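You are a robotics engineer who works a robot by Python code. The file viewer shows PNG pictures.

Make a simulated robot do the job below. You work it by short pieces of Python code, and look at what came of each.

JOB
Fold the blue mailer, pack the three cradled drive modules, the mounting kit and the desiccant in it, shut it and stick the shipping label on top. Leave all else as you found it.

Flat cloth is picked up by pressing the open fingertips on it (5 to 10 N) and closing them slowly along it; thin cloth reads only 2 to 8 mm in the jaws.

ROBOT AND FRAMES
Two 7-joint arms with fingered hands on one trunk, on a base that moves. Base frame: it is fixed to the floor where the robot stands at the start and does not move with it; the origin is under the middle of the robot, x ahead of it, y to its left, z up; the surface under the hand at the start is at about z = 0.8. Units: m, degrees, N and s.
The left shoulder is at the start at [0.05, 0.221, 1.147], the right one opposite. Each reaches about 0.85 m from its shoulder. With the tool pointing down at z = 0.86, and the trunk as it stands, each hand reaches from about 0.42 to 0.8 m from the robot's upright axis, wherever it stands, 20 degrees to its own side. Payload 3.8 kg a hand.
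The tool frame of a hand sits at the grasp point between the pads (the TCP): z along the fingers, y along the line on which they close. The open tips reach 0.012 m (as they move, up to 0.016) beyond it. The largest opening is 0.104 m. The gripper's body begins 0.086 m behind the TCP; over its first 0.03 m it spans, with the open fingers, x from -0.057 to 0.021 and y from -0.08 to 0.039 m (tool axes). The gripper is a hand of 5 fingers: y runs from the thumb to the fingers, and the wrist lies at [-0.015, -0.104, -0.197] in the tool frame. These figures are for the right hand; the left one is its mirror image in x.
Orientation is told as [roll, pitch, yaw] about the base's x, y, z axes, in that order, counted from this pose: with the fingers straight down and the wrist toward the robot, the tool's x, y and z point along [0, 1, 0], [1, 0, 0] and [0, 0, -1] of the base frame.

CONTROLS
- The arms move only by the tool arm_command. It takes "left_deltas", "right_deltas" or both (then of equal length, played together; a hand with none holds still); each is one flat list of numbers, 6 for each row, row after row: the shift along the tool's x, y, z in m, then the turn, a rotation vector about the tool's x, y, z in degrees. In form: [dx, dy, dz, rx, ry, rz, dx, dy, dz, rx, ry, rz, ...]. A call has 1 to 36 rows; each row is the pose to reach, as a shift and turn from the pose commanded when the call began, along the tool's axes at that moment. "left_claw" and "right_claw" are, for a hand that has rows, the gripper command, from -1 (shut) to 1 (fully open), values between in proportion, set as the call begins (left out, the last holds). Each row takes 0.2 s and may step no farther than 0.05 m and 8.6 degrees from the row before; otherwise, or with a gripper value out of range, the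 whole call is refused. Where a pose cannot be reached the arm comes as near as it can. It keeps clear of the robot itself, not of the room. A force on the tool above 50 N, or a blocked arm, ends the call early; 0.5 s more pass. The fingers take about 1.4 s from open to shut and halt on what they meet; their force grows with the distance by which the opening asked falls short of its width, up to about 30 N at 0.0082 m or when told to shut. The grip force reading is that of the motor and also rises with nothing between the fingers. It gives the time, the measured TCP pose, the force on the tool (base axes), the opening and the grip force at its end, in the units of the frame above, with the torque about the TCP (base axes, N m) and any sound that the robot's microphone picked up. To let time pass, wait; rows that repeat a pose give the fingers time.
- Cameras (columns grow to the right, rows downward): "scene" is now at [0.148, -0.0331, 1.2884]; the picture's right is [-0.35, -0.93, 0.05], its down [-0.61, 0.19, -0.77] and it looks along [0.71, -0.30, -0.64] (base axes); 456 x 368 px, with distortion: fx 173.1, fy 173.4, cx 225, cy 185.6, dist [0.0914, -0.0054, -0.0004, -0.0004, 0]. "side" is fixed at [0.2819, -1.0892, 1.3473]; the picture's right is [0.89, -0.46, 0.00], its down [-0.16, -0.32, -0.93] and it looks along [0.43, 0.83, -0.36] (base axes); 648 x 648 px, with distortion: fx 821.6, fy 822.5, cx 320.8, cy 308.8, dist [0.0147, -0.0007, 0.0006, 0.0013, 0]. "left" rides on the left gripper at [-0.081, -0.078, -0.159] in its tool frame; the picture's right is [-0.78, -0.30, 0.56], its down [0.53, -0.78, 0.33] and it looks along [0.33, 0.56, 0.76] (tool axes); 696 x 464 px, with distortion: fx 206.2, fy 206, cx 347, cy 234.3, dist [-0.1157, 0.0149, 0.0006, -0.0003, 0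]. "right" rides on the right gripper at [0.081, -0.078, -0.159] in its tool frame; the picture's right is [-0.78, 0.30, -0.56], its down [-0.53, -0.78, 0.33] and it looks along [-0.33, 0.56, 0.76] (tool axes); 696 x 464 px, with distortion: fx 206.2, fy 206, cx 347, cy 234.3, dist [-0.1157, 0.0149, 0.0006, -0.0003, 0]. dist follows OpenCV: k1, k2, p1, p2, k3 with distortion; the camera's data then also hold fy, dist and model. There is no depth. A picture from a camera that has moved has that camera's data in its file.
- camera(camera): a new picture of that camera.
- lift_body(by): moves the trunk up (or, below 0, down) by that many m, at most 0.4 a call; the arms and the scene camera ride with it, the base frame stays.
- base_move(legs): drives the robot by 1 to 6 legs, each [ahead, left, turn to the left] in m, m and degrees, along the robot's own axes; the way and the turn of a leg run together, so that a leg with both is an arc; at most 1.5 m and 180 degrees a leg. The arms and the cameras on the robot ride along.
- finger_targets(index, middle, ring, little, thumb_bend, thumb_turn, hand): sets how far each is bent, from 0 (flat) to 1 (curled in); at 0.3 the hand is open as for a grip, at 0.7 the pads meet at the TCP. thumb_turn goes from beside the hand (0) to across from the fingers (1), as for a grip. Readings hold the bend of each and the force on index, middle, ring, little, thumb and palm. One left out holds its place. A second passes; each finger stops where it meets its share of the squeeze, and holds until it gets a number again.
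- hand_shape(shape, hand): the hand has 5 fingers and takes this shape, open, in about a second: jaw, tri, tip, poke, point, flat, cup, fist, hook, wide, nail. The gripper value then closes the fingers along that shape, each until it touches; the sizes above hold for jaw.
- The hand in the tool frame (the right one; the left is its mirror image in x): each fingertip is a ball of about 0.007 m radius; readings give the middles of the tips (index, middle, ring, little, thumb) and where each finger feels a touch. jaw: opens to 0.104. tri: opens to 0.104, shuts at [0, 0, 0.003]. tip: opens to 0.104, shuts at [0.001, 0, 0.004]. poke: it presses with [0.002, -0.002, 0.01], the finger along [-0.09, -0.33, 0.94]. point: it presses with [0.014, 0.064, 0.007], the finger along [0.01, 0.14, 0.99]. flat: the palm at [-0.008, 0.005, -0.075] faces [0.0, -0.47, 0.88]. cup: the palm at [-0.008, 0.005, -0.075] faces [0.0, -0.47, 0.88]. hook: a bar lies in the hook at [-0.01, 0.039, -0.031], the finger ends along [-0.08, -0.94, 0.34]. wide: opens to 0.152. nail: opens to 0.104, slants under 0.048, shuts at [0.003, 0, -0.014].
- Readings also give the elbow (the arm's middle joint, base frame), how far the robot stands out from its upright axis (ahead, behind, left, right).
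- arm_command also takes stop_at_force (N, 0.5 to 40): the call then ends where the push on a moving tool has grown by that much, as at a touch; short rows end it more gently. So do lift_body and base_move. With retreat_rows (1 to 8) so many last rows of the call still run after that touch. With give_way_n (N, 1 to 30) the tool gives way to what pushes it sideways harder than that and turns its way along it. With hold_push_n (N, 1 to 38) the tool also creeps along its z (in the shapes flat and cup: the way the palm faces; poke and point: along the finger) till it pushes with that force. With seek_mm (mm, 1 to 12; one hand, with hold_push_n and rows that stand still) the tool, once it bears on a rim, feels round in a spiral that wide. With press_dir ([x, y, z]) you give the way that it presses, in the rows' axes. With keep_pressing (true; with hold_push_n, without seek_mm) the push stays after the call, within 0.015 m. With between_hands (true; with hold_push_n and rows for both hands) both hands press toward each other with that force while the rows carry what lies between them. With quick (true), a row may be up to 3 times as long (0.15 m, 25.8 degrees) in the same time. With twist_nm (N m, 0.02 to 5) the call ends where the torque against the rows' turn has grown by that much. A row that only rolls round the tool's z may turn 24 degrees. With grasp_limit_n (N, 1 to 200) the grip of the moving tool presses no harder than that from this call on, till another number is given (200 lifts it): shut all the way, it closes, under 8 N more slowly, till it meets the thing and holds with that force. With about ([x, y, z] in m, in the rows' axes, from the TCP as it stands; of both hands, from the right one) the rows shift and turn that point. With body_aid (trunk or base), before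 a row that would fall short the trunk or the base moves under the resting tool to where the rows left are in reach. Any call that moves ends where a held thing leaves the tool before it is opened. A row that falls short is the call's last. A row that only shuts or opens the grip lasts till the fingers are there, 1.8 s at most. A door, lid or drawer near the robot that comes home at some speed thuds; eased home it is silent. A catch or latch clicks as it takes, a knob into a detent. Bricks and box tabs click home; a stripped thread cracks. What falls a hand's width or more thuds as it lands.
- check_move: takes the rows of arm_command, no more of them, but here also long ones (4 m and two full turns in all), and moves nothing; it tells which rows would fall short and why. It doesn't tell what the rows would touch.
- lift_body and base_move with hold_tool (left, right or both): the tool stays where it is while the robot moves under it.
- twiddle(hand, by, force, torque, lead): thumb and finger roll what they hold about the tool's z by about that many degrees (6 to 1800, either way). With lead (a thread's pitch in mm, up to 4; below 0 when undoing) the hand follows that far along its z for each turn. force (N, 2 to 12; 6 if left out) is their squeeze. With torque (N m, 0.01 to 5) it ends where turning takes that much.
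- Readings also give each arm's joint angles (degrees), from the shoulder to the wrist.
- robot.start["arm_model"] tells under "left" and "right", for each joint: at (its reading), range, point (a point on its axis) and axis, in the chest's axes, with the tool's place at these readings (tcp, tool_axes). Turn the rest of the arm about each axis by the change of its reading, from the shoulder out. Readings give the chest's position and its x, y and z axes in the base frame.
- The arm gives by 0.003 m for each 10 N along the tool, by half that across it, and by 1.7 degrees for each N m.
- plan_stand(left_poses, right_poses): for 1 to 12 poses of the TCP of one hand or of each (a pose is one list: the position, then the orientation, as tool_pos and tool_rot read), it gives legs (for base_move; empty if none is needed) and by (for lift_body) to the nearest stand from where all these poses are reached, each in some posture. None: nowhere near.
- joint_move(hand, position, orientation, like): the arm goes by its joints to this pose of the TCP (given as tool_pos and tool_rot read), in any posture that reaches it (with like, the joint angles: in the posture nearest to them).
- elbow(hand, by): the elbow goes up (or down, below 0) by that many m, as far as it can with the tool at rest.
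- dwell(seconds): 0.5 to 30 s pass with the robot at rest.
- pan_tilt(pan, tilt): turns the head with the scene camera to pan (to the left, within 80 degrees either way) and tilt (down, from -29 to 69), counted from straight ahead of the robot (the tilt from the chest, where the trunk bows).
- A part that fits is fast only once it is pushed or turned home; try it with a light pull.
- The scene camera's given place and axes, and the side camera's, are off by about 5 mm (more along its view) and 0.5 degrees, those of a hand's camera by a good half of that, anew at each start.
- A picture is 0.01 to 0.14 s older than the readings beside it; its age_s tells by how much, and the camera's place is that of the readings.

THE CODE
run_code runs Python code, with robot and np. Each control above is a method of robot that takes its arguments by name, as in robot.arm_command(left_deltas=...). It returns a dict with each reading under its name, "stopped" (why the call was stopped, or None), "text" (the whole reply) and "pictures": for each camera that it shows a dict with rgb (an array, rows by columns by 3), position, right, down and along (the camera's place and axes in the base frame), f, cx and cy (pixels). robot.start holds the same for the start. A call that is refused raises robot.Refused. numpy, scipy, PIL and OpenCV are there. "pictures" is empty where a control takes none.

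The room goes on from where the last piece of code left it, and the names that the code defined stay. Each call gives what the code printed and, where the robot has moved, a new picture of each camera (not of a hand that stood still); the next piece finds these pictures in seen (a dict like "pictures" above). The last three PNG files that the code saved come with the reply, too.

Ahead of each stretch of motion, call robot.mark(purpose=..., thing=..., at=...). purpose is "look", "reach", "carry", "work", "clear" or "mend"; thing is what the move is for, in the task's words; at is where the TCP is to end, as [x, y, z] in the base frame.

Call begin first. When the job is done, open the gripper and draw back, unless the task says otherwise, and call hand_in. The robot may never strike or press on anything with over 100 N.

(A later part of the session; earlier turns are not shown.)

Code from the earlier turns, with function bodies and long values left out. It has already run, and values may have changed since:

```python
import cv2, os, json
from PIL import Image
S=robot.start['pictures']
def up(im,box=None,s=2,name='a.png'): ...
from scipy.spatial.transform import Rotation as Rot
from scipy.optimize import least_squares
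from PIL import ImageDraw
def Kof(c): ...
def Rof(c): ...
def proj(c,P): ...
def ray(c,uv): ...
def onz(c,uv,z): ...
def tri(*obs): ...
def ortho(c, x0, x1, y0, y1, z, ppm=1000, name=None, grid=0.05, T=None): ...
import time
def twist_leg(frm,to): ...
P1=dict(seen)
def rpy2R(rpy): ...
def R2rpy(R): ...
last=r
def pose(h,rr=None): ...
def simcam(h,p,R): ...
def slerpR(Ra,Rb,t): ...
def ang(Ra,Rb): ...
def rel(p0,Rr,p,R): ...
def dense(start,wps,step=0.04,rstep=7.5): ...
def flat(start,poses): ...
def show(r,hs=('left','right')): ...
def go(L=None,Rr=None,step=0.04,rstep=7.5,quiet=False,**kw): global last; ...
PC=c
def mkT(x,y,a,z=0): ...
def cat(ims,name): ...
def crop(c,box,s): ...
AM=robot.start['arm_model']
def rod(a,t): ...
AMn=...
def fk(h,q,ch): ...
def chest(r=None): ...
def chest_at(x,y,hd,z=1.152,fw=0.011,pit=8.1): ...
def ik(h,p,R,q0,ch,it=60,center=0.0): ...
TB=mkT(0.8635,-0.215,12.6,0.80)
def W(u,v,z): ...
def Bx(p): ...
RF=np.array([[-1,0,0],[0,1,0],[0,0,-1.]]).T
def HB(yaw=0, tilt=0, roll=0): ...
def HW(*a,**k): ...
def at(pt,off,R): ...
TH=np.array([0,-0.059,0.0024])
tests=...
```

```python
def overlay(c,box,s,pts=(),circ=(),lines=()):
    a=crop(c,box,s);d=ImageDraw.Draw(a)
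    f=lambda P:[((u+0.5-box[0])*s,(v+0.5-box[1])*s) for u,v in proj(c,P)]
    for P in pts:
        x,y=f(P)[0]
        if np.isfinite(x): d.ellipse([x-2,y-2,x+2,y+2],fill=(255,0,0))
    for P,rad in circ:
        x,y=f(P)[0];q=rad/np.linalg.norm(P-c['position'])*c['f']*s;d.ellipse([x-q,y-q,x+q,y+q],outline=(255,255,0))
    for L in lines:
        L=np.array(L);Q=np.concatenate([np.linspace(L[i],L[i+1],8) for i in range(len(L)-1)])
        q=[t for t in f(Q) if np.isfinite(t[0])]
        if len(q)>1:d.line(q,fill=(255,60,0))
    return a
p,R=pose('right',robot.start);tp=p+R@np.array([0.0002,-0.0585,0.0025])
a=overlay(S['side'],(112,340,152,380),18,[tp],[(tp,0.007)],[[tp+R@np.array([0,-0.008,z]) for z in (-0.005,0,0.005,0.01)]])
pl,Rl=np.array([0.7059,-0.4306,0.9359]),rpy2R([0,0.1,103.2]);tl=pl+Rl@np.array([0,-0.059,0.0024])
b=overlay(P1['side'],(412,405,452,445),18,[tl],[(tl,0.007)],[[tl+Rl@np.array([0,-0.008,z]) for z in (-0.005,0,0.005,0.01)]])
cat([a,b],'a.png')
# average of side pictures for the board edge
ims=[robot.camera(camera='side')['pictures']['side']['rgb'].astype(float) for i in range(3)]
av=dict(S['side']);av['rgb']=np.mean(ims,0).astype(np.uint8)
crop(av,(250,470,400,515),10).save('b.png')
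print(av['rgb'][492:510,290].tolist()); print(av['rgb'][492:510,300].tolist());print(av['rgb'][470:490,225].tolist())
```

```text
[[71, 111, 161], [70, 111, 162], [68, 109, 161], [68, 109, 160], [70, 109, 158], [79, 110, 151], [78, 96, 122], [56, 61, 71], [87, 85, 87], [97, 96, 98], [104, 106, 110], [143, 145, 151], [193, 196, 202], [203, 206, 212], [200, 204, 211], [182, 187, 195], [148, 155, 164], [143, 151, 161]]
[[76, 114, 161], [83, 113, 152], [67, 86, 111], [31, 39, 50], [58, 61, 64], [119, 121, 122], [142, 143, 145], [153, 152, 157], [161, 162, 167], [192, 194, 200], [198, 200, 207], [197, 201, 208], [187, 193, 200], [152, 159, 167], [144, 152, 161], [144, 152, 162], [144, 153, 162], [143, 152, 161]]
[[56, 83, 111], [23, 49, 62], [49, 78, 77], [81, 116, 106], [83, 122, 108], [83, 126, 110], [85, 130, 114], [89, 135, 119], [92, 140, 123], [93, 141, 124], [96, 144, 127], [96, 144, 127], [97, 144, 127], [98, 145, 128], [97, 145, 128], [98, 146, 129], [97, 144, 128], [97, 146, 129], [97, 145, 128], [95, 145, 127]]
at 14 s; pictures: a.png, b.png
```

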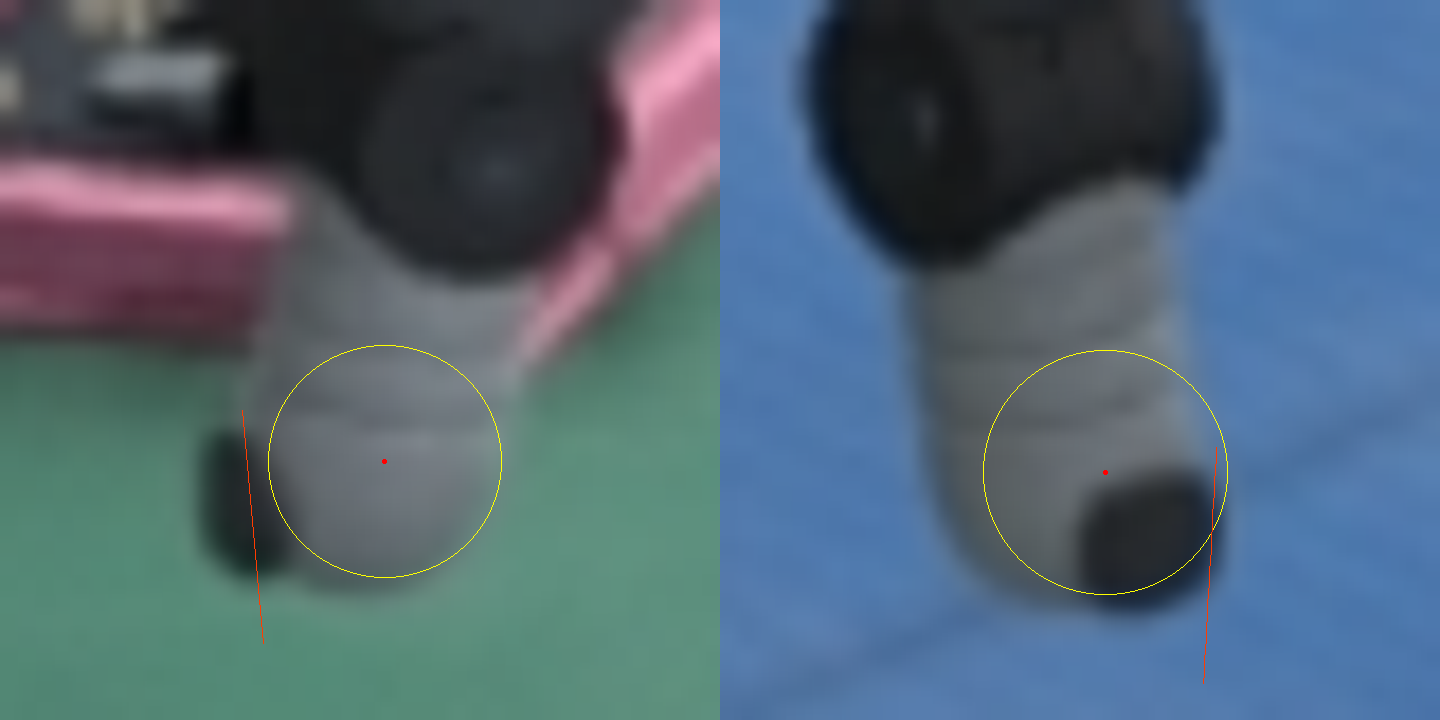

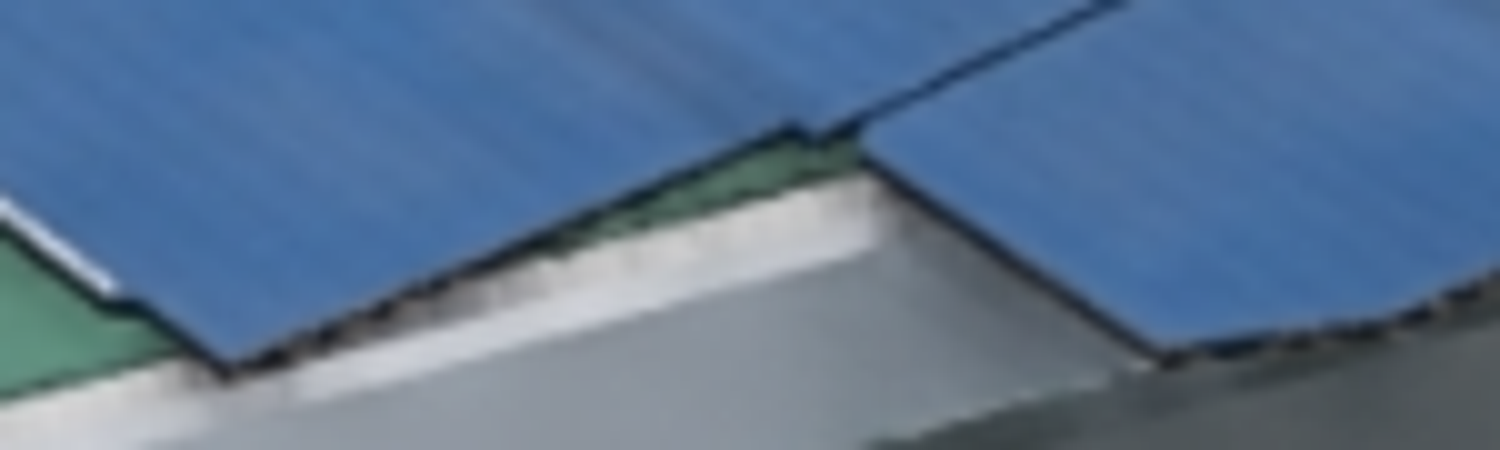

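```python
sc=robot.camera(camera='scene')['pictures']['scene']
crop(sc,(70,180,400,320),4).save('a.png')
for z in (0.15,0.2,0.25,0.3):
    print(z,onz(S['side'],(400,612),z),onz(S['side'],(640,540),z),onz(sc,(250,238),z))
def P6(p,R): return [float(x) for x in list(p)+list(R2rpy(R))]
lp=[P6(at(pt,TH,R),R) for pt,R in [(W(-0.1,-0.15,-0.012),HW(0,60)),(W(-0.1,-0.06,0.06),HW(-20,40)),(W(-0.19,0.25,0.01),HW(-60,55))]]
rp=[P6(W(0.07,0.0,0.012),HW(20))]
print(robot.plan_stand(left_poses=lp,right_poses=rp)['text'])
lp=[P6(W(0.0,0.42,0.012),HW(0,-20))]
print(robot.plan_stand(left_poses=lp)['text'])
print(robot.check_move(left_deltas=flat(pose('left'),[(W(0.0,0.0,0.012),HW(0,0))]))['text'])
```

```text
0.15 [1.0552 0.0543 0.15  ] [1.6852 0.0026 0.15  ] [ 1.1196 -0.0984  0.15  ]
0.2 [1.0229 0.0065 0.2   ] [ 1.6266 -0.043   0.2   ] [ 1.1121 -0.1283  0.2   ]
0.25 [ 0.9906 -0.0412  0.25  ] [ 1.568  -0.0886  0.25  ] [ 1.1046 -0.1581  0.25  ]
0.3 [ 0.9583 -0.089   0.3   ] [ 1.5094 -0.1342  0.3   ] [ 1.0971 -0.1879  0.3   ]
legs: [[0.225, 0.225, 0.0], [0.0, 0.0, -30.0]]
by: -0.1
legs: [[0.45, -0.075, 0.0], [0.0, 0.0, -30.0]]
by: -0.1
left hand would fall short: row 1 (row 1: the arm is stretched; short by 0.005 m and 0.0 degrees; the last pose is in reach with the trunk moved by -0.15 m; with body_aid the robot looks for a place from which the rows are in reach)
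left fingertips at the last pose, as now bent (base frame): [[0.855, -0.162, 0.811], [0.839, -0.164, 0.81], [0.822, -0.167, 0.814], [0.808, -0.173, 0.833], [0.875, -0.277, 0.811]]
at 14 s; pictures: scene, side, a.png
```

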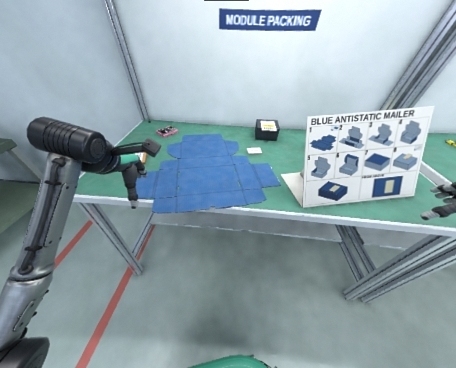

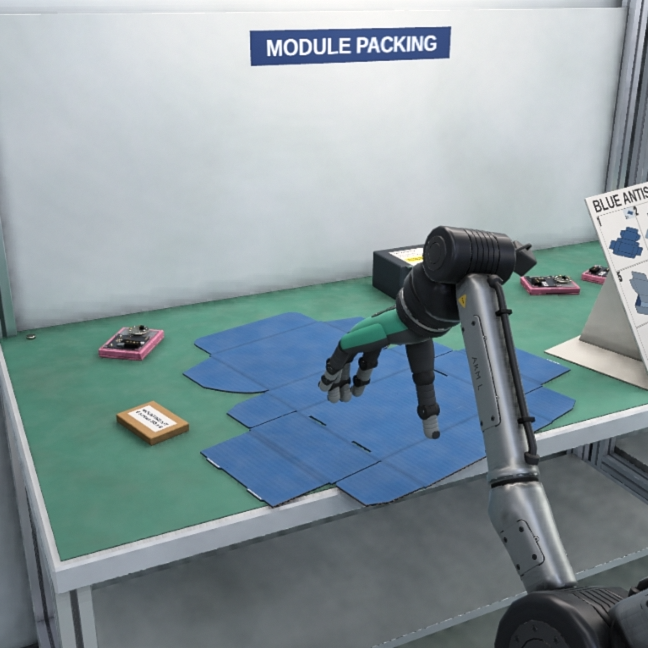

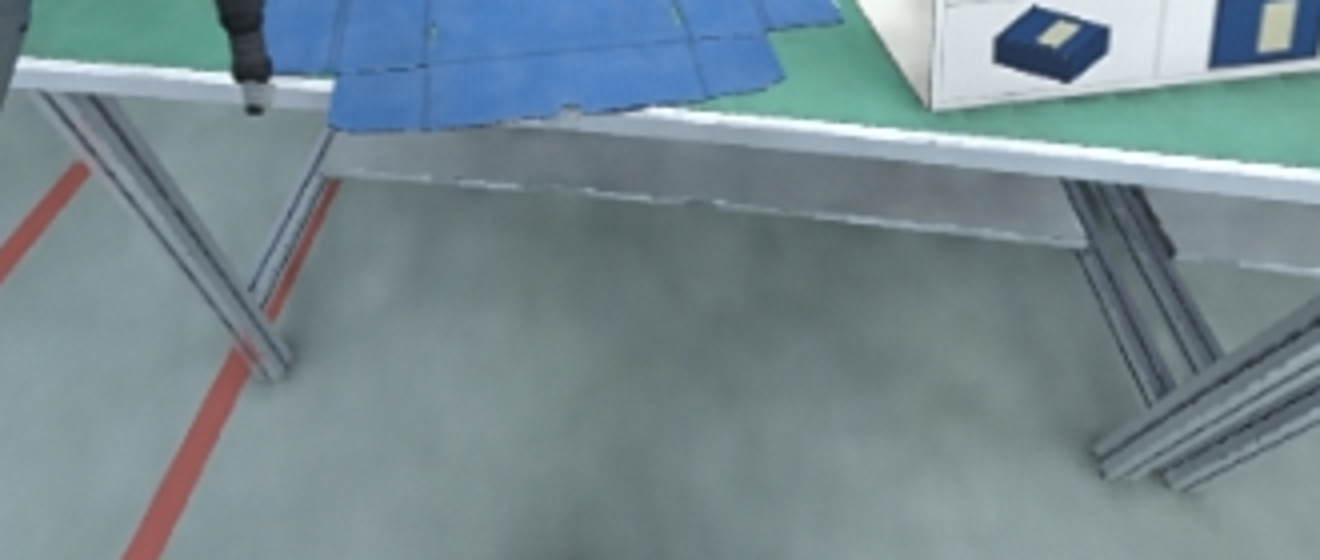

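```python
def follow(h,poses,q0,ch,verbose=True,every=3):
    q=np.array(q0,float);worst=0;out=[]
    for i,(p,R) in enumerate(poses):
        qn,e,a,pts=ik(h,p,R,q,ch,40);dq=np.abs(qn-q).max();q=qn;worst=max(worst,e);out.append((q,pts))
        if verbose and (i%every==0 or i==len(poses)-1 or e>0.003): print('   ',i,q.round(),'e',round(e,3),round(a,1),'dq',round(dq),'elb',Bx(pts[3]).round(2),'wr',Bx(pts[5]).round(2))
    return q,worst,out
def frontarc(th,u=-0.09,rho=0.066,off=0.0095):
    t=np.radians(th);return W(u,-0.084-rho*np.cos(t)-off*np.sin(t),0.0015+rho*np.sin(t)-off*np.cos(t))
def Rfront(th): return HW(-10-th*0.1,62-max(0,th)*0.2)
wl=[(at(W(-0.095,-0.21,-0.03),TH,Rfront(0)),Rfront(0))]+[(at(frontarc(t),TH,Rfront(t)),Rfront(t)) for t in range(-20,121,20)]
for ru,rv,hd in [(-0.04,-0.55,100),(-0.02,-0.6,102)]:
    b=W(ru,rv,0);ch=chest_at(b[0],b[1],hd);print('stand',b)
    q0=last['left_joint angles'];s=fk('left',q0,ch)[:2]
    q,w,_=follow('left',dense(s,wl),q0,ch)
    q0=last['right_joint angles'];s=fk('right',q0,ch)[:2]
    q,w,_=follow('right',dense(s,[(W(0.07,0.02,0.014),HW(25))]),q0,ch,every=5)
```

```text
stand [ 0.9443 -0.7646  0.8   ]
    0 [ 30.  14. -19. 122.   6. -96.  23.] e 0.0 0.0 dq 9 elb [-0.31 -0.36  0.09] wr [-0.18 -0.15  0.31]
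    3 [  1.  21. -25. 138. -16. -65.  34.] e 0.0 0.0 dq 12 elb [-0.35 -0.49  0.07] wr [-0.17 -0.26  0.21]
    6 [-29.  14. -26. 134. -71. -24.  67.] e 0.0 0.0 dq 25 elb [-0.32 -0.64  0.1 ] wr [-0.15 -0.36  0.1 ]
    9 [ -23.   21.  -33.  119. -118.  -36.  116.] e 0.0 0.0 dq 4 elb [-0.35 -0.61  0.1 ] wr [-0.14 -0.37  0.02]
    12 [ -26.    7.  -24.  128. -104.  -14.   95.] e 0.0 0.0 dq 16 elb [-0.29 -0.63  0.09] wr [-0.14 -0.34  0.08]
    15 [ -18.  -21.  -12.  133. -162.   34.  138.] e 0.003 1.0 dq 10 elb [-0.15 -0.59  0.09] wr [-0.16 -0.27  0.17]
    16 [  -9.  -21.   -8.  130. -162.   42.  140.] e 0.006 2.4 dq 9 elb [-0.15 -0.55  0.08] wr [-0.17 -0.23  0.18]
    17 [  -1.  -21.   -5.  125. -162.   49.  143.] e 0.002 3.2 dq 8 elb [-0.15 -0.51  0.07] wr [-0.17 -0.2   0.19]
    0 [  54.  129.  -71.  126. -118.   21.  -87.] e 0.0 0.0 dq 8 elb [ 0.42 -0.63  0.47] wr [ 0.47 -0.34  0.31]
    5 [  52.  102.  -63.  130. -136.   37.  -97.] e 0.0 0.0 dq 7 elb [ 0.47 -0.54  0.38] wr [ 0.35 -0.25  0.27]
    10 [  57.   62.  -62.  114. -136.   55. -131.] e 0.0 0.0 dq 8 elb [ 0.43 -0.39  0.25] wr [ 0.22 -0.14  0.23]
    13 [  65.   39.  -70.   94. -131.   56. -152.] e 0.0 0.0 dq 8 elb [ 0.36 -0.31  0.22] wr [ 0.13 -0.07  0.21]
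stand [ 0.9748 -0.809   0.8   ]
    0 [ 30.  13. -18. 121.   6. -96.  22.] e 0.0 0.0 dq 8 elb [-0.3  -0.41  0.09] wr [-0.17 -0.2   0.31]
    3 [  4.  20. -23. 135. -12. -64.  31.] e 0.0 0.0 dq 12 elb [-0.33 -0.54  0.07] wr [-0.16 -0.3   0.21]
    6 [-22.  11. -21. 130. -53. -21.  52.] e 0.0 0.0 dq 18 elb [-0.29 -0.67  0.08] wr [-0.15 -0.37  0.1 ]
    9 [-28. -21.  -7. 115. -52.  23.  31.] e 0.0 0.0 dq 7 elb [-0.13 -0.69  0.11] wr [-0.14 -0.37  0.02]
    12 [-18.   3. -18. 122. -75.  -6.  69.] e 0.0 0.0 dq 28 elb [-0.25 -0.65  0.07] wr [-0.14 -0.34  0.08]
    15 [ 14.  33. -34. 125. -21. -38.  50.] e 0.0 0.0 dq 14 elb [-0.38 -0.49  0.1 ] wr [-0.16 -0.27  0.17]
    17 [ 31.  35. -40. 114.   1. -40.  42.] e 0.0 0.0 dq 10 elb [-0.39 -0.43  0.13] wr [-0.16 -0.2   0.19]
    0 [  54.  128.  -71.  125. -118.   21.  -87.] e 0.0 0.0 dq 8 elb [ 0.45 -0.66  0.46] wr [ 0.49 -0.37  0.31]
    5 [  51.   98.  -60.  127. -134.   40.  -98.] e 0.0 0.0 dq 8 elb [ 0.49 -0.55  0.37] wr [ 0.36 -0.27  0.27]
    10 [  59.   56.  -62.  106. -135.   56. -134.] e 0.0 0.0 dq 8 elb [ 0.43 -0.4   0.24] wr [ 0.22 -0.15  0.23]
    13 [  69.   33.  -70.   82. -129.   55. -156.] e 0.0 0.0 dq 9 elb [ 0.34 -0.32  0.23] wr [ 0.13 -0.07  0.21]
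at 14 s; pictures: none, as the robot has not moved
```

```python
for yaw in (-30,-45):
  def Rfront(th): return HW(yaw,62-max(0,th)*0.2)
  wl=[(at(W(-0.095,-0.21,-0.03),TH,Rfront(0)),Rfront(0))]+[(at(frontarc(t),TH,Rfront(t)),Rfront(t)) for t in range(-20,121,20)]
  for ru,rv,hd in [(-0.05,-0.55,100)]:
    b=W(ru,rv,0);ch=chest_at(b[0],b[1],hd);print('stand',b,yaw)
    q0=last['left_joint angles'];s=fk('left',q0,ch)[:2]
    q,w,_=follow('left',dense(s,wl),q0,ch,every=2)
    R=HW(-55,55)
    q,w,_=follow('left',dense(fk('left',q,ch)[:2],[(at(W(-0.25,-0.1,0.14),TH,R),R),(at(W(-0.2,0.24,0.01),TH,R),R)]),q,ch,every=4)
print(ik('right',W(0.07,0.02,0.014),HW(25),[38,12,-17,113,-9,-103,-21],ch,100)[:3])
print(ik('right',W(0.07,0.02,0.014),HW(25),[38,12,-17,113,9,-103,21],ch,100)[:3])
```

```text
stand [ 0.9346 -0.7668  0.8   ] -30
    0 [ 29.  13. -17. 122.   8. -96.  21.] e 0.0 0.0 dq 9 elb [-0.32 -0.36  0.09] wr [-0.19 -0.15  0.31]
    2 [  9.  18. -18. 135.   3. -73.  22.] e 0.0 0.0 dq 12 elb [-0.35 -0.45  0.07] wr [-0.2  -0.22  0.25]
    4 [-12.  22. -19. 139.  -7. -43.  24.] e 0.0 0.0 dq 16 elb [-0.37 -0.55  0.08] wr [-0.2  -0.29  0.18]
    6 [-28.  19. -18. 135. -19. -10.  26.] e 0.0 0.0 dq 17 elb [-0.36 -0.63  0.1 ] wr [-0.21 -0.34  0.1 ]
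    8 [-36.  11. -15. 123. -25.  22.  22.] e 0.0 0.0 dq 16 elb [-0.33 -0.67  0.12] wr [-0.21 -0.37  0.02]
    10 [-22.  12. -17. 117. -24.  16.  26.] e 0.0 0.0 dq 7 elb [-0.33 -0.6   0.08] wr [-0.2  -0.31  0.02]
    12 [-21.  19. -20. 128. -24.   1.  30.] e 0.0 0.0 dq 11 elb [-0.36 -0.6   0.09] wr [-0.2  -0.31  0.08]
    14 [ -6.  30. -26. 133. -15. -22.  34.] e 0.0 0.0 dq 11 elb [-0.41 -0.52  0.09] wr [-0.19 -0.28  0.15]
    16 [ 13.  35. -32. 128.  -1. -36.  33.] e 0.0 0.0 dq 9 elb [-0.42 -0.44  0.1 ] wr [-0.19 -0.22  0.19]
    17 [ 21.  34. -35. 123.   6. -40.  31.] e 0.0 0.0 dq 8 elb [-0.42 -0.4   0.11] wr [-0.18 -0.19  0.19]
    0 [ 18.  46. -31. 127.  15. -29.  31.] e 0.0 0.0 dq 11 elb [-0.47 -0.42  0.14] wr [-0.23 -0.19  0.2 ]
    4 [ -2. 101. -19. 122.  51.  37.  28.] e 0.0 0.0 dq 21 elb [-0.56 -0.44  0.39] wr [-0.41 -0.2   0.22]
    8 [ 41.  58. -44.  90. -12.  32.  75.] e 0.0 0.0 dq 9 elb [-0.5  -0.37  0.21] wr [-0.39 -0.06  0.17]
    12 [ 68.  21. -52.  21. -21.  59.  69.] e 0.0 0.0 dq 29 elb [-0.34 -0.23  0.22] wr [-0.37  0.08  0.11]
    13 [ 68.  20. -52.  21. -22.  54.  68.] e 0.022 3.7 dq 5 elb [-0.33 -0.23  0.22] wr [-0.36  0.08  0.11]
    14 [ 68.  18. -50.  21. -23.  49.  68.] e 0.048 6.8 dq 5 elb [-0.32 -0.23  0.22] wr [-0.34  0.08  0.11]
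stand [ 0.9346 -0.7668  0.8   ] -45
    0 [ 30.  13. -16. 121.  10. -96.  20.] e 0.0 0.0 dq 9 elb [-0.32 -0.35  0.09] wr [-0.2  -0.14  0.31]
    2 [ 11.  17. -15. 133.  11. -75.  17.] e 0.0 0.0 dq 11 elb [-0.35 -0.44  0.07] wr [-0.21 -0.21  0.26]
    4 [ -7.  22. -14. 138.  13. -48.  12.] e 0.0 0.0 dq 14 elb [-0.37 -0.53  0.08] wr [-0.23 -0.26  0.19]
    6 [-20.  30. -15. 136.  17. -18.   6.] e 0.0 0.0 dq 15 elb [-0.41 -0.58  0.11] wr [-0.24 -0.3   0.13]
    8 [-23.  39. -22. 127.  17.  11.   3.] e 0.0 0.0 dq 14 elb [-0.45 -0.58  0.13] wr [-0.24 -0.33  0.06]
    10 [-13.  40. -29. 118.  15.  22.   5.] e 0.0 0.0 dq 7 elb [-0.45 -0.54  0.12] wr [-0.24 -0.31  0.02]
    12 [ -9.  41. -29. 119.  16.  17.   8.] e 0.0 0.0 dq 5 elb [-0.45 -0.52  0.12] wr [-0.24 -0.28  0.05]
    14 [ -5.  43. -26. 128.  20.  -3.  10.] e 0.0 0.0 dq 10 elb [-0.46 -0.5   0.12] wr [-0.23 -0.26  0.12]
    16 [ 11.  44. -30. 128.  26. -19.  14.] e 0.0 0.0 dq 9 elb [-0.46 -0.44  0.13] wr [-0.22 -0.22  0.17]
    18 [ 28.  43. -39. 119.  35. -28.  12.] e 0.0 0.0 dq 8 elb [-0.45 -0.38  0.14] wr [-0.21 -0.16  0.19]
    0 [ 27.  54. -38. 122.  44. -18.  10.] e 0.0 0.0 dq 11 elb [-0.49 -0.4   0.18] wr [-0.25 -0.17  0.2 ]
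    4 [ 54.  93. -71. 122.  36.  31.  39.] e 0.0 0.0 dq 10 elb [-0.56 -0.46  0.35] wr [-0.41 -0.2   0.22]
    8 [ 62.  64. -73.  90.  16.  33.  55.] e 0.0 0.0 dq 9 elb [-0.51 -0.35  0.26] wr [-0.39 -0.06  0.17]
    12 [ 73.  23. -80.  21.   8.  58.  64.] e 0.0 0.0 dq 30 elb [-0.35 -0.23  0.23] wr [-0.37  0.08  0.11]
    13 [ 74.  22. -80.  21.   8.  53.  63.] e 0.022 3.9 dq 5 elb [-0.34 -0.23  0.24] wr [-0.36  0.08  0.11]
    14 [ 74.  20. -81.  21.   9.  48.  61.] e 0.046 7.2 dq 5 elb [-0.33 -0.23  0.24] wr [-0.34  0.08  0.12]
(array([ 30.3955,  -2.0357,  -8.7872,  94.8168,  12.4442, -81.6722, -16.0745]), np.float64(8.192486042879218e-05), np.float64(0.011596503882397212))
(array([ 34.1935,  12.0814, -21.1901,  94.7917,  23.7917, -77.5611,  -3.3752]), np.float64(6.47926114746062e-07), np.float64(0.00010805344305319978))
at 14 s; pictures: none, as the robot has not moved
```

```python
def basepose(r=None): return (r or last)['robot x, y, heading']
def ride(p,R,to,frm=None):
    # pose now that becomes (p,R) after the base has gone to 'to'
    A=mkT(*(frm or basepose()));B=mkT(*to);M=A@np.linalg.inv(B)
    return M[:3,:3]@p+M[:3,3],M[:3,:3]@R
b=W(-0.06,-0.535,0);stand=(b[0],b[1],98.)
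def Rfront(th): return HW(-35,62-max(0,th)*0.2)
Lp=ride(at(W(-0.125,-0.215,-0.028),TH,Rfront(0)),Rfront(0),stand)
Rp=ride(W(0.075,0.02,0.06),HW(20),stand)
def both(Lw,Rw,step=0.045,rstep=8):
    a=dense(pose('left'),Lw,step,rstep);b=dense(pose('right'),Rw,step,rstep);n=max(len(a),len(b))
    def res(s,P):
        P=[s]+P;o=[]
        for i in range(1,n+1):
            x=i/n*(len(P)-1);k=min(int(x),len(P)-2);f=x-k
            o.append((P[k][0]*(1-f)+P[k+1][0]*f,slerpR(P[k][1],P[k+1][1],f)))
        return o
    return dict(left_deltas=flat(pose('left'),res(pose('left'),a)),right_deltas=flat(pose('right'),res(pose('right'),b)))
print(stand,Lp[0],Rp[0])
kw=both([Lp],[Rp])
ck=robot.check_move(**kw);print(ck['text'])
if 'every row' in ck['text']:
    robot.mark(purpose="reach",thing="blue mailer",at=list(W(0.075,0.02,0.06)))
    last=robot.arm_command(right_claw=-0.6,**kw);show(last)
    last=robot.base_move(legs=[twist_leg(basepose(),stand)]);show(last);print(basepose())
    last=robot.pan_tilt(pan=0,tilt=45)
```

```text
(np.float64(0.9215482846344729), np.float64(-0.754325872410174), 98.0) [ 0.8172 -0.6152  0.8252] [ 0.9287 -0.3549  0.86  ]
every row is in reach
left fingertips at the last pose, as now bent (base frame): [[0.83, -0.589, 0.876], [0.815, -0.582, 0.877], [0.798, -0.58, 0.879], [0.778, -0.593, 0.886], [0.808, -0.64, 0.773]]
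right fingertips at the last pose, as now bent (base frame): [[0.889, -0.312, 0.856], [0.902, -0.301, 0.855], [0.915, -0.29, 0.859], [0.928, -0.283, 0.878], [0.966, -0.401, 0.857]]
t 17.7 stopped: None  []
  left [0.8149, -0.6154, 0.825] [-0.1, -61.7, 72.8] F [0.6, -0.4, -0.3] open 0.1037 ff [0.0, 0.0, 0.1, 0.0, 0.0, 0.1] q [-39.8, 22.9, -12.7, 126.2, -9.4, 25.1, 14.4]
  right [0.9297, -0.3533, 0.8599] [-0.2, 0.2, 127.8] F [0.3, 0.3, -0.6] open 0.0208 ff [0.0, 0.1, 0.1, 0.0, 0.1, 0.1] q [66.0, 41.3, -64.7, 101.1, -131.3, 64.9, -148.5]
t 20.0 stopped: None  []
  left [0.7916, -0.4321, 0.8249] [0.0, -61.9, 68.0] F [0.1, -0.3, 0.1] open 0.1037 ff [0.0, 0.0, 0.0, 0.1, 0.0, 0.0] q [-39.6, 22.9, -12.7, 126.1, -9.4, 25.2, 14.4]
  right [0.9307, -0.1823, 0.8584] [-0.2, 0.2, 123.0] F [0.2, 0.3, -0.4] open 0.0208 ff [0.1, 0.1, 0.0, 0.0, 0.0, 0.1] q [66.0, 41.4, -64.7, 101.1, -131.5, 64.6, -148.4]
[0.92, -0.7558, 98.4]
at 21 s; pictures: scene, right, left, side
```

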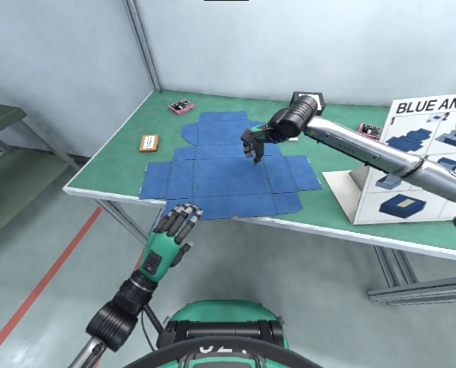

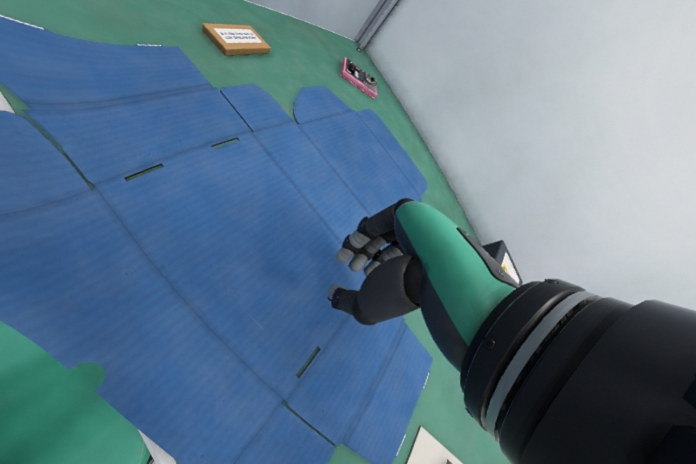

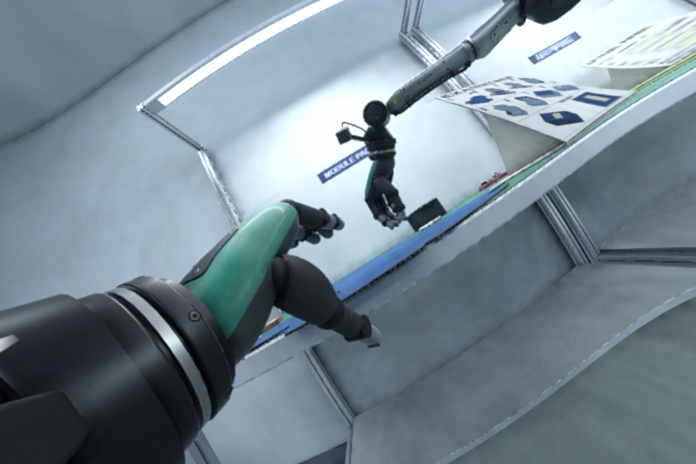

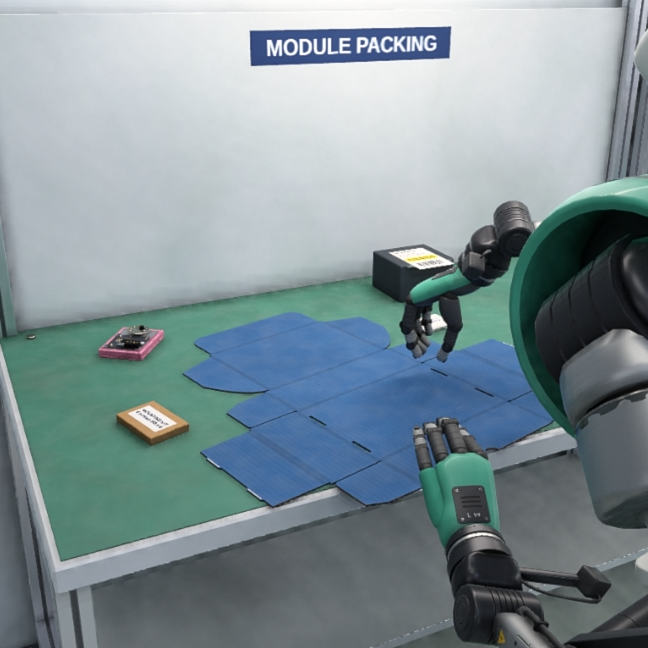

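```python
print(last['right_fingertips'],last['right_bend'])
robot.mark(purpose="work",thing="hold the blue mailer down",at=list(W(0.075,0.015,0.013)))
r=go(Rr=[(W(0.075,0.015,0.022),HW(20))],step=0.02)
last=robot.arm_command(right_deltas=[0]*6*3,hold_push_n=8,keep_pressing=True);show(last)
print(last['text'])
```

```text
[[0.0057, 0.0167, 0.0043], [-0.0112, 0.017, 0.0045], [-0.0268, 0.0182, -0.0007], [-0.0425, 0.0203, -0.0115], [0.0, -0.0179, 0.003]] [0.62, 0.62, 0.62, 0.61, 0.62, 1.0]
t 21.9 stopped: None  []
  right [0.9322, -0.1883, 0.8229] [-0.3, 0.1, 122.4] F [-1.0, 1.4, 0.7] open 0.0208 ff [0.0, 0.0, 0.1, 0.0, 0.0, 0.0] q [62.6, 41.7, -66.5, 100.5, -135.0, 60.9, -146.8]
t 22.7 stopped: None  []
  left [0.7925, -0.4354, 0.8248] [0.1, -61.9, 67.9] F [-0.3, 0.6, 0.6] open 0.1037 ff [0.1, 0.0, 0.1, 0.0, 0.0, 0.0] q [-39.6, 22.9, -12.7, 126.1, -9.4, 25.2, 14.4]
  right [0.9322, -0.1871, 0.8154] [-0.3, 0.0, 122.4] F [1.1, -0.6, 3.4] open 0.0208 ff [1.1, 0.1, 0.0, 0.0, 3.2, 0.1] q [62.1, 41.5, -66.9, 99.8, -135.6, 59.9, -146.8]
clock: 22.7
left_tool_pos: [0.7925, -0.4354, 0.8248]
left_tool_rot: [0.1, -61.9, 67.9]
left_contact_force: [-0.3, 0.6, 0.6]
left_mean force: [-0.07, 0.12, -0.13]
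left_ft_torque: [-0.01, -0.02, -0.02]
left_opening: 0.1037
left_grip_force: 0.0
left_shape: jaw
left_bend: [0.3, 0.3, 0.3, 0.3, 0.3, 0.97]
left_finger forces: [0.1, 0.0, 0.1, 0.0, 0.0, 0.0]
left_fingertips: [[-0.0056, 0.0582, 0.0028], [0.0107, 0.0587, 0.004], [0.0278, 0.0598, 0.0004], [0.0427, 0.057, -0.019], [-0.0001, -0.059, 0.0024]]
left_joint angles: [-39.6, 22.9, -12.7, 126.1, -9.4, 25.2, 14.4]
left_elbow: [0.6141, -0.9332, 0.9412]
right_tool_pos: [0.9322, -0.1871, 0.8154]
right_tool_rot: [-0.3, 0.0, 122.4]
right_contact_force: [1.1, -0.6, 3.4]
right_mean force: [0.0, 0.01, 0.75]
right_still pressing with: 8
right_ft_torque: [-0.09, -0.06, -0.05]
right_opening: 0.0208
right_grip_force: 0.0
right_shape: jaw
right_bend: [0.62, 0.62, 0.62, 0.61, 0.62, 1.0]
right_finger forces: [1.1, 0.1, 0.0, 0.0, 3.2, 0.1]
right_fingertips: [[0.0057, 0.0167, 0.0043], [-0.0112, 0.017, 0.0045], [-0.0268, 0.0182, -0.0007], [-0.0425, 0.0203, -0.0115], [0.0, -0.0179, 0.003]]
right_touch: [[0.0093, 0.0186, 0.0122], -, -, -, [0.0039, -0.0214, 0.0125]]
right_joint angles: [62.1, 41.5, -66.9, 99.8, -135.6, 59.9, -146.8]
right_elbow: [1.2734, -0.4502, 1.0162]
right joints allow a turn about the tool's z of: [150.0, -20.0]
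trunk travel left (down, up): [-0.223, 0.233]
robot x, y, heading: [0.92, -0.7561, 98.4]
stands out: [0.622, 0.389, 0.396, 0.47]
chest position: [0.9185, -0.7445, 1.1499]
chest axes: [[-0.145, 0.9791, -0.143], [-0.9892, -0.1465, 0.0], [-0.0209, 0.1414, 0.9897]]
head pan, tilt: [0.0, 44.9]
at 23 s; pictures: scene, right, side
```

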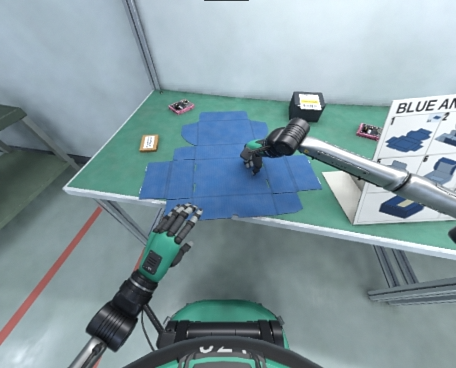

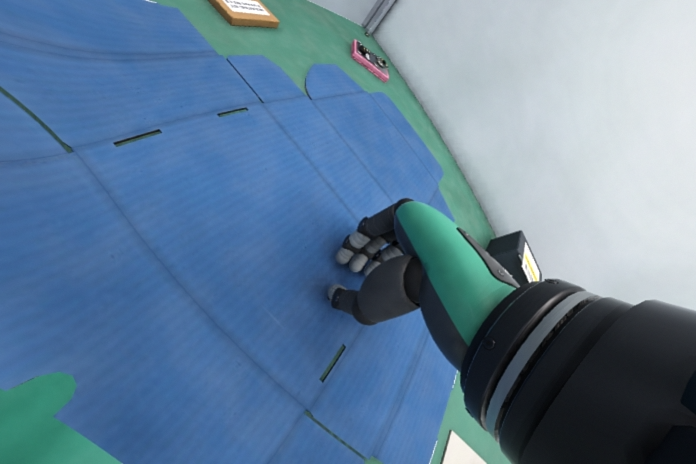

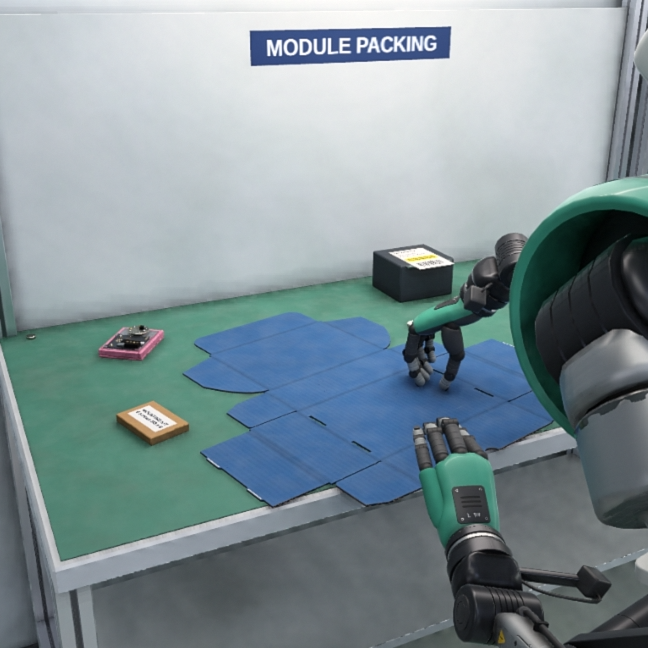

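```python
def wp(pt,R,off=TH,st=None): return (at(pt,off,R),R) if st is None else (at(pt,off,R),R,st)
w=[wp(W(-0.1,-0.151,-0.028),Rfront(0),st=0.025)]+[wp(frontarc(t,-0.1),Rfront(t),st=0.02) for t in range(-10,61,10)]
robot.mark(purpose="work",thing="front wall of the blue mailer",at=list(w[-1][0]))
P=dense(pose('left'),w);print(robot.check_move(left_deltas=flat(pose('left'),P))['text'][:200])
r=go(L=w);show(r,['right']);print(r.get('left_touch'),r['left_ft_torque'])
```

```text
every row is in reach
left fingertips at the last pose, as now bent (base frame): [[0.828, -0.294, 0.943], [0.813, -0.287, 0.943], [0.796, -0.282, 0.947], [0.776, -0.292, 0.957], [0.794, -0.362, 0.854
t 25.6 stopped: None  []
  left [0.8071, -0.3314, 0.901] [0.0, -49.8, 67.6] F [-1.4, -3.9, -1.9] open 0.1015 ff [0.1, 0.0, 0.0, 0.1, 4.2, 0.0] q [-10.6, 31.9, -21.6, 136.0, -2.1, -18.7, 22.4]
t 25.6 stopped: None  []
  right [0.932, -0.1874, 0.8182] [-0.2, -0.4, 122.3] F [0.4, 3.6, 9.3] open 0.0218 ff [4.3, 0.0, 0.0, 0.1, 4.1, 0.0] q [62.2, 41.6, -66.7, 100.0, -135.7, 59.9, -146.7]
[None, None, None, None, [0.0029, -0.0502, -0.0038]] [-0.04, 0.04, -0.02]
at 26 s; pictures: scene, right, left, side
```

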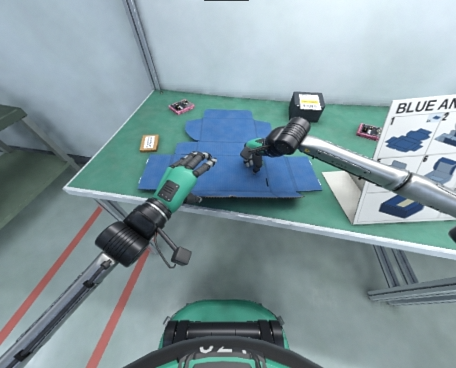

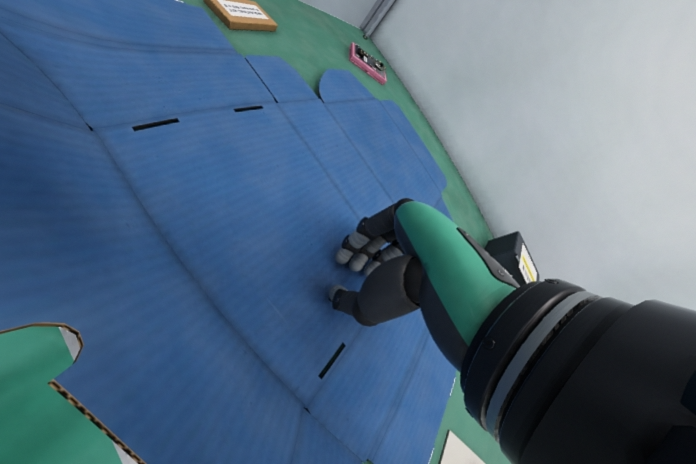

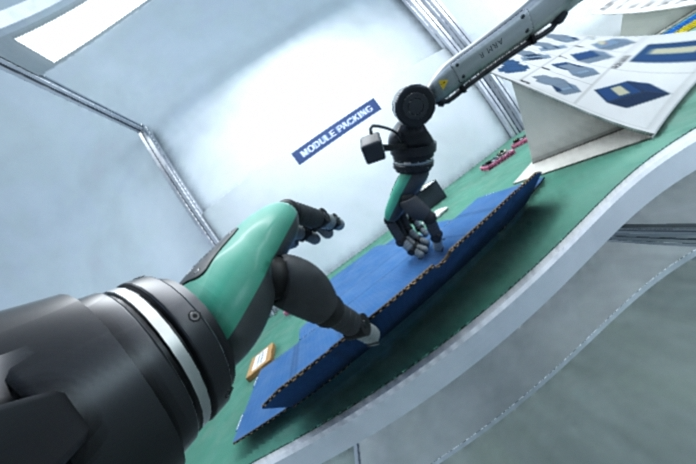

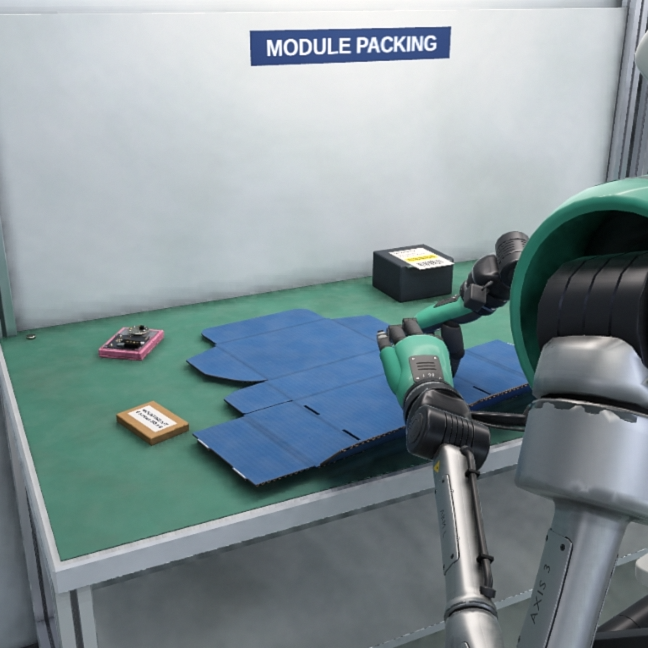

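```python
from scipy.optimize import minimize
def mir(P): return [(-u,v) for u,v in P]
def miv(P): return [(u,-v) for u,v in P]
earP=[(0.125,0.086),(0.205,0.086),(0.205,0.145),(0.181,0.156),(0.125,0.160)]
sideP=[(0.127,-0.084),(0.206,-0.084),(0.206,0.084),(0.127,0.084)]
spP=[(0.206,-0.082),(0.214,-0.082),(0.214,0.082),(0.206,0.082)]
inP=[(0.214,-0.081),(0.289,-0.078),(0.289,0.078),(0.214,0.081)]
wingP=[(0.118,0.163),(0.135,0.168),(0.160,0.190),(0.178,0.217),(0.187,0.235),(0.187,0.295),(0.118,0.317)]
PAN={'base':(None,None,None,[(-0.127,-0.084),(0.127,-0.084),(0.127,0.084),(-0.127,0.084)]),
'F':('base',(0,-0.084),(-1,0),[(-0.125,-0.084),(0.125,-0.084),(0.125,-0.162),(0.01,-0.162),(0.006,-0.153),(-0.006,-0.153),(-0.01,-0.162),(-0.125,-0.162)]),
'B':('base',(0,0.084),(1,0),[(-0.125,0.084),(0.125,0.084),(0.125,0.161),(-0.125,0.161)]),
'eFL':('F',(-0.125,0),(0,1),mir(miv(earP))),'eFR':('F',(0.125,0),(0,-1),miv(earP)),
'eBL':('B',(-0.125,0),(0,1),mir(earP)),'eBR':('B',(0.125,0),(0,-1),earP),
'sL':('base',(-0.127,0),(0,1),mir(sideP)),'pL':('sL',(-0.206,0),(0,1),mir(spP)),'iL':('pL',(-0.214,0),(0,1),mir(inP)),
'sR':('base',(0.127,0),(0,-1),sideP),'pR':('sR',(0.206,0),(0,-1),spP),'iR':('pR',(0.214,0),(0,-1),inP),
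'lid':('B',(0,0.161),(1,0),[(-0.118,0.161),(0.118,0.161),(0.118,0.326),(-0.118,0.326)]),
'wL':('lid',(-0.118,0),(0,1),mir(wingP)),'wR':('lid',(0.118,0),(0,-1),wingP),
'tuck':('lid',(0,0.326),(1,0),[(-0.112,0.326),(0.112,0.326),(0.112,0.382),(0.107,0.393),(0.097,0.397),(-0.097,0.397),(-0.107,0.393),(-0.112,0.382)])}
ST=dict(x=TB[0,3],y=TB[1,3],yaw=12.6,z=0.,rx=0.,ry=0.,**{k:0. for k in PAN if k!='base'})
def frames(s):
    T={};R=Rot.from_euler('xyz',[s['rx'],s['ry'],s['yaw']],degrees=True).as_matrix()
    T['base']=(R,np.array([s['x'],s['y'],0.8015+s['z']]))
    for k,(par,pt,ax,_) in PAN.items():
        if par is None: continue
        Q=rod(np.array([ax[0],ax[1],0.]),np.radians(s[k]));p=np.array([pt[0],pt[1],0.]);Rp,tp=T[par]
        T[k]=(Rp@Q,Rp@(p-Q@p)+tp)
    return T
def ppt(s,k,u,v,n=0,T=None):
    R,t=(T or frames(s))[k];return R@np.array([u,v,n])+t
DP={}
for k,v in PAN.items():
    P=np.array(v[3]+v[3][:1]);Q=np.concatenate([np.linspace(P[i],P[i+1],max(2,int(np.linalg.norm(P[i+1]-P[i])/0.02)+1),endpoint=False) for i in range(len(P)-1)])
    DP[k]=np.c_[Q,np.zeros(len(Q))]
def polys(s,n=0):
    T=frames(s);return {k:(DP[k]+[0,0,n])@T[k][0].T+T[k][1] for k in PAN}
def draw(c,s,box=None,sc=2,extra=()):
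    box=box or (0,0,c['rgb'].shape[1],c['rgb'].shape[0])
    a=crop(c,box,sc);d=ImageDraw.Draw(a)
    for k,P in polys(s).items():
        uv=(proj(c,np.r_[P,P[:1]])+0.5-box[:2])*sc
        for i in range(len(uv)-1):
            if np.isfinite(uv[i:i+2]).all(): d.line([tuple(uv[i]),tuple(uv[i+1])],fill=(255,200,0))
    for P in extra:
        x,y=((proj(c,P)+0.5-box[:2])*sc)[0]
        if np.isfinite(x): d.ellipse([x-3,y-3,x+3,y+3],fill=(255,0,0))
    return a
def fitpts(s0,free,obs,prior=None):
    # obs: (cam,panel,u,v,(px,py))
    sc=np.array([0.001 if k in 'xyz' else 1. for k in free])
    def mk(x): s=dict(s0);s.update({k:s0[k]+a*b for k,a,b in zip(free,x,sc)});return s
    def f(x):
        s=mk(x);T=frames(s)
        return np.r_[np.nan_to_num(np.concatenate([proj(c,ppt(s,k,u,v,0,T))[0]-px for c,k,u,v,px in obs]),nan=100),x*0.01]
    o=least_squares(f,np.zeros(len(free)),loss='soft_l1');s=mk(o.x)
    print({k:round(float(s[k]),4 if k in 'xyz' else 1) for k in free},'res',np.round(o.fun[:2*len(obs)].reshape(-1,2),1).tolist());return s
def masks(c):
    h=cv2.cvtColor(c['rgb'],cv2.COLOR_RGB2HSV).astype(int)
    blue=(h[...,0]>=100)&(h[...,0]<=120)&(h[...,1]>95)&(h[...,2]>35)
    green=(h[...,0]>=60)&(h[...,0]<=88)&(h[...,1]>45)&(h[...,1]<135)&(h[...,2]>45)
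    light=(h[...,1]<45)&(h[...,2]>175)
    return blue,green|light
def sil(c,s,P=None,ss=2):
    H,Wd=c['rgb'].shape[:2];m=np.zeros((H*ss,Wd*ss),np.uint8)
    for k,Q in (P or polys(s)).items():
        uv=proj(c,Q);uv=uv[np.isfinite(uv).all(1)]
        if len(uv)>2: cv2.fillPoly(m,[np.round(((uv+0.5)*ss-0.5)*16).astype(np.int32)],255,cv2.LINE_8,4)
    return cv2.resize(m,(Wd,H),interpolation=cv2.INTER_AREA)
def fitsil(s0,free,cams,it=3,verbose=True):
    data=[]
    for c in cams:
        b,g=masks(c);near=cv2.dilate(sil(c,s0),np.ones((61,61),np.uint8))>0
        b&=near;w=1/np.sqrt(max(b.sum(),2000))
        data.append((c,(g.astype(np.float32)-b.astype(np.float32))*w,b.sum()*w))
    sc=np.array([0.0015 if k in 'xyz' else (0.6 if k in('yaw','rx','ry') else 1.5) for k in free])
    def mk(x): s=dict(s0);s.update({k:s0[k]+a*b for k,a,b in zip(free,x,sc)});return s
    def f(x):
        s=mk(x);P=polys(s);return sum(float((sil(c,s,P)*M).sum())/255+n for c,M,n in data)+2e-4*(x@x)
    x=np.zeros(len(free));fx=f(x)
    for st in [8,4,4,2,2,1,1,0.5,0.5,0.25]:
        for rep in range(it):
            x0=x.copy()
            for i in range(len(x)):
                for sg in (1,-1):
                    y=x.copy();y[i]+=sg*st;fy=f(y)
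                    if fy<fx: x,fx=y,fy;break
            if np.allclose(x,x0):break
            y=2*x-x0;fy=f(y)
            if fy<fx: x,fx=y,fy
    s=mk(x)
    if verbose: print({k:round(float(s[k]),4 if k in 'xyz' else 1) for k in free},round(fx,2))
    return s
t0=time.time()
s=dict(ST,F=30,z=0.012,ry=4,rx=-4)
s=fitsil(s,['x','y','yaw','z','rx','ry','F','B','lid','sL','sR'],[seen['side'],seen['scene'],seen['right'],seen['left']]);print(time.time()-t0)
draw(seen['side'],s,(150,280,560,520),3.5).save('a.png');cat([draw(seen['left'],s,(200,150,600,464),2),draw(seen['scene'],s,(120,90,340,230),3.5)],'b.png');draw(seen['right'],s).save('c.png')
```

```text
{'x': 0.8596, 'y': -0.2131, 'yaw': 9.0, 'z': 0.0019, 'rx': 0.8, 'ry': 1.5, 'F': 45.8, 'B': 0.0, 'lid': 0.0, 'sL': 2.6, 'sR': 4.5} 32.66
9.423999786376953
at 26 s; pictures: a.png, b.png, c.png
```

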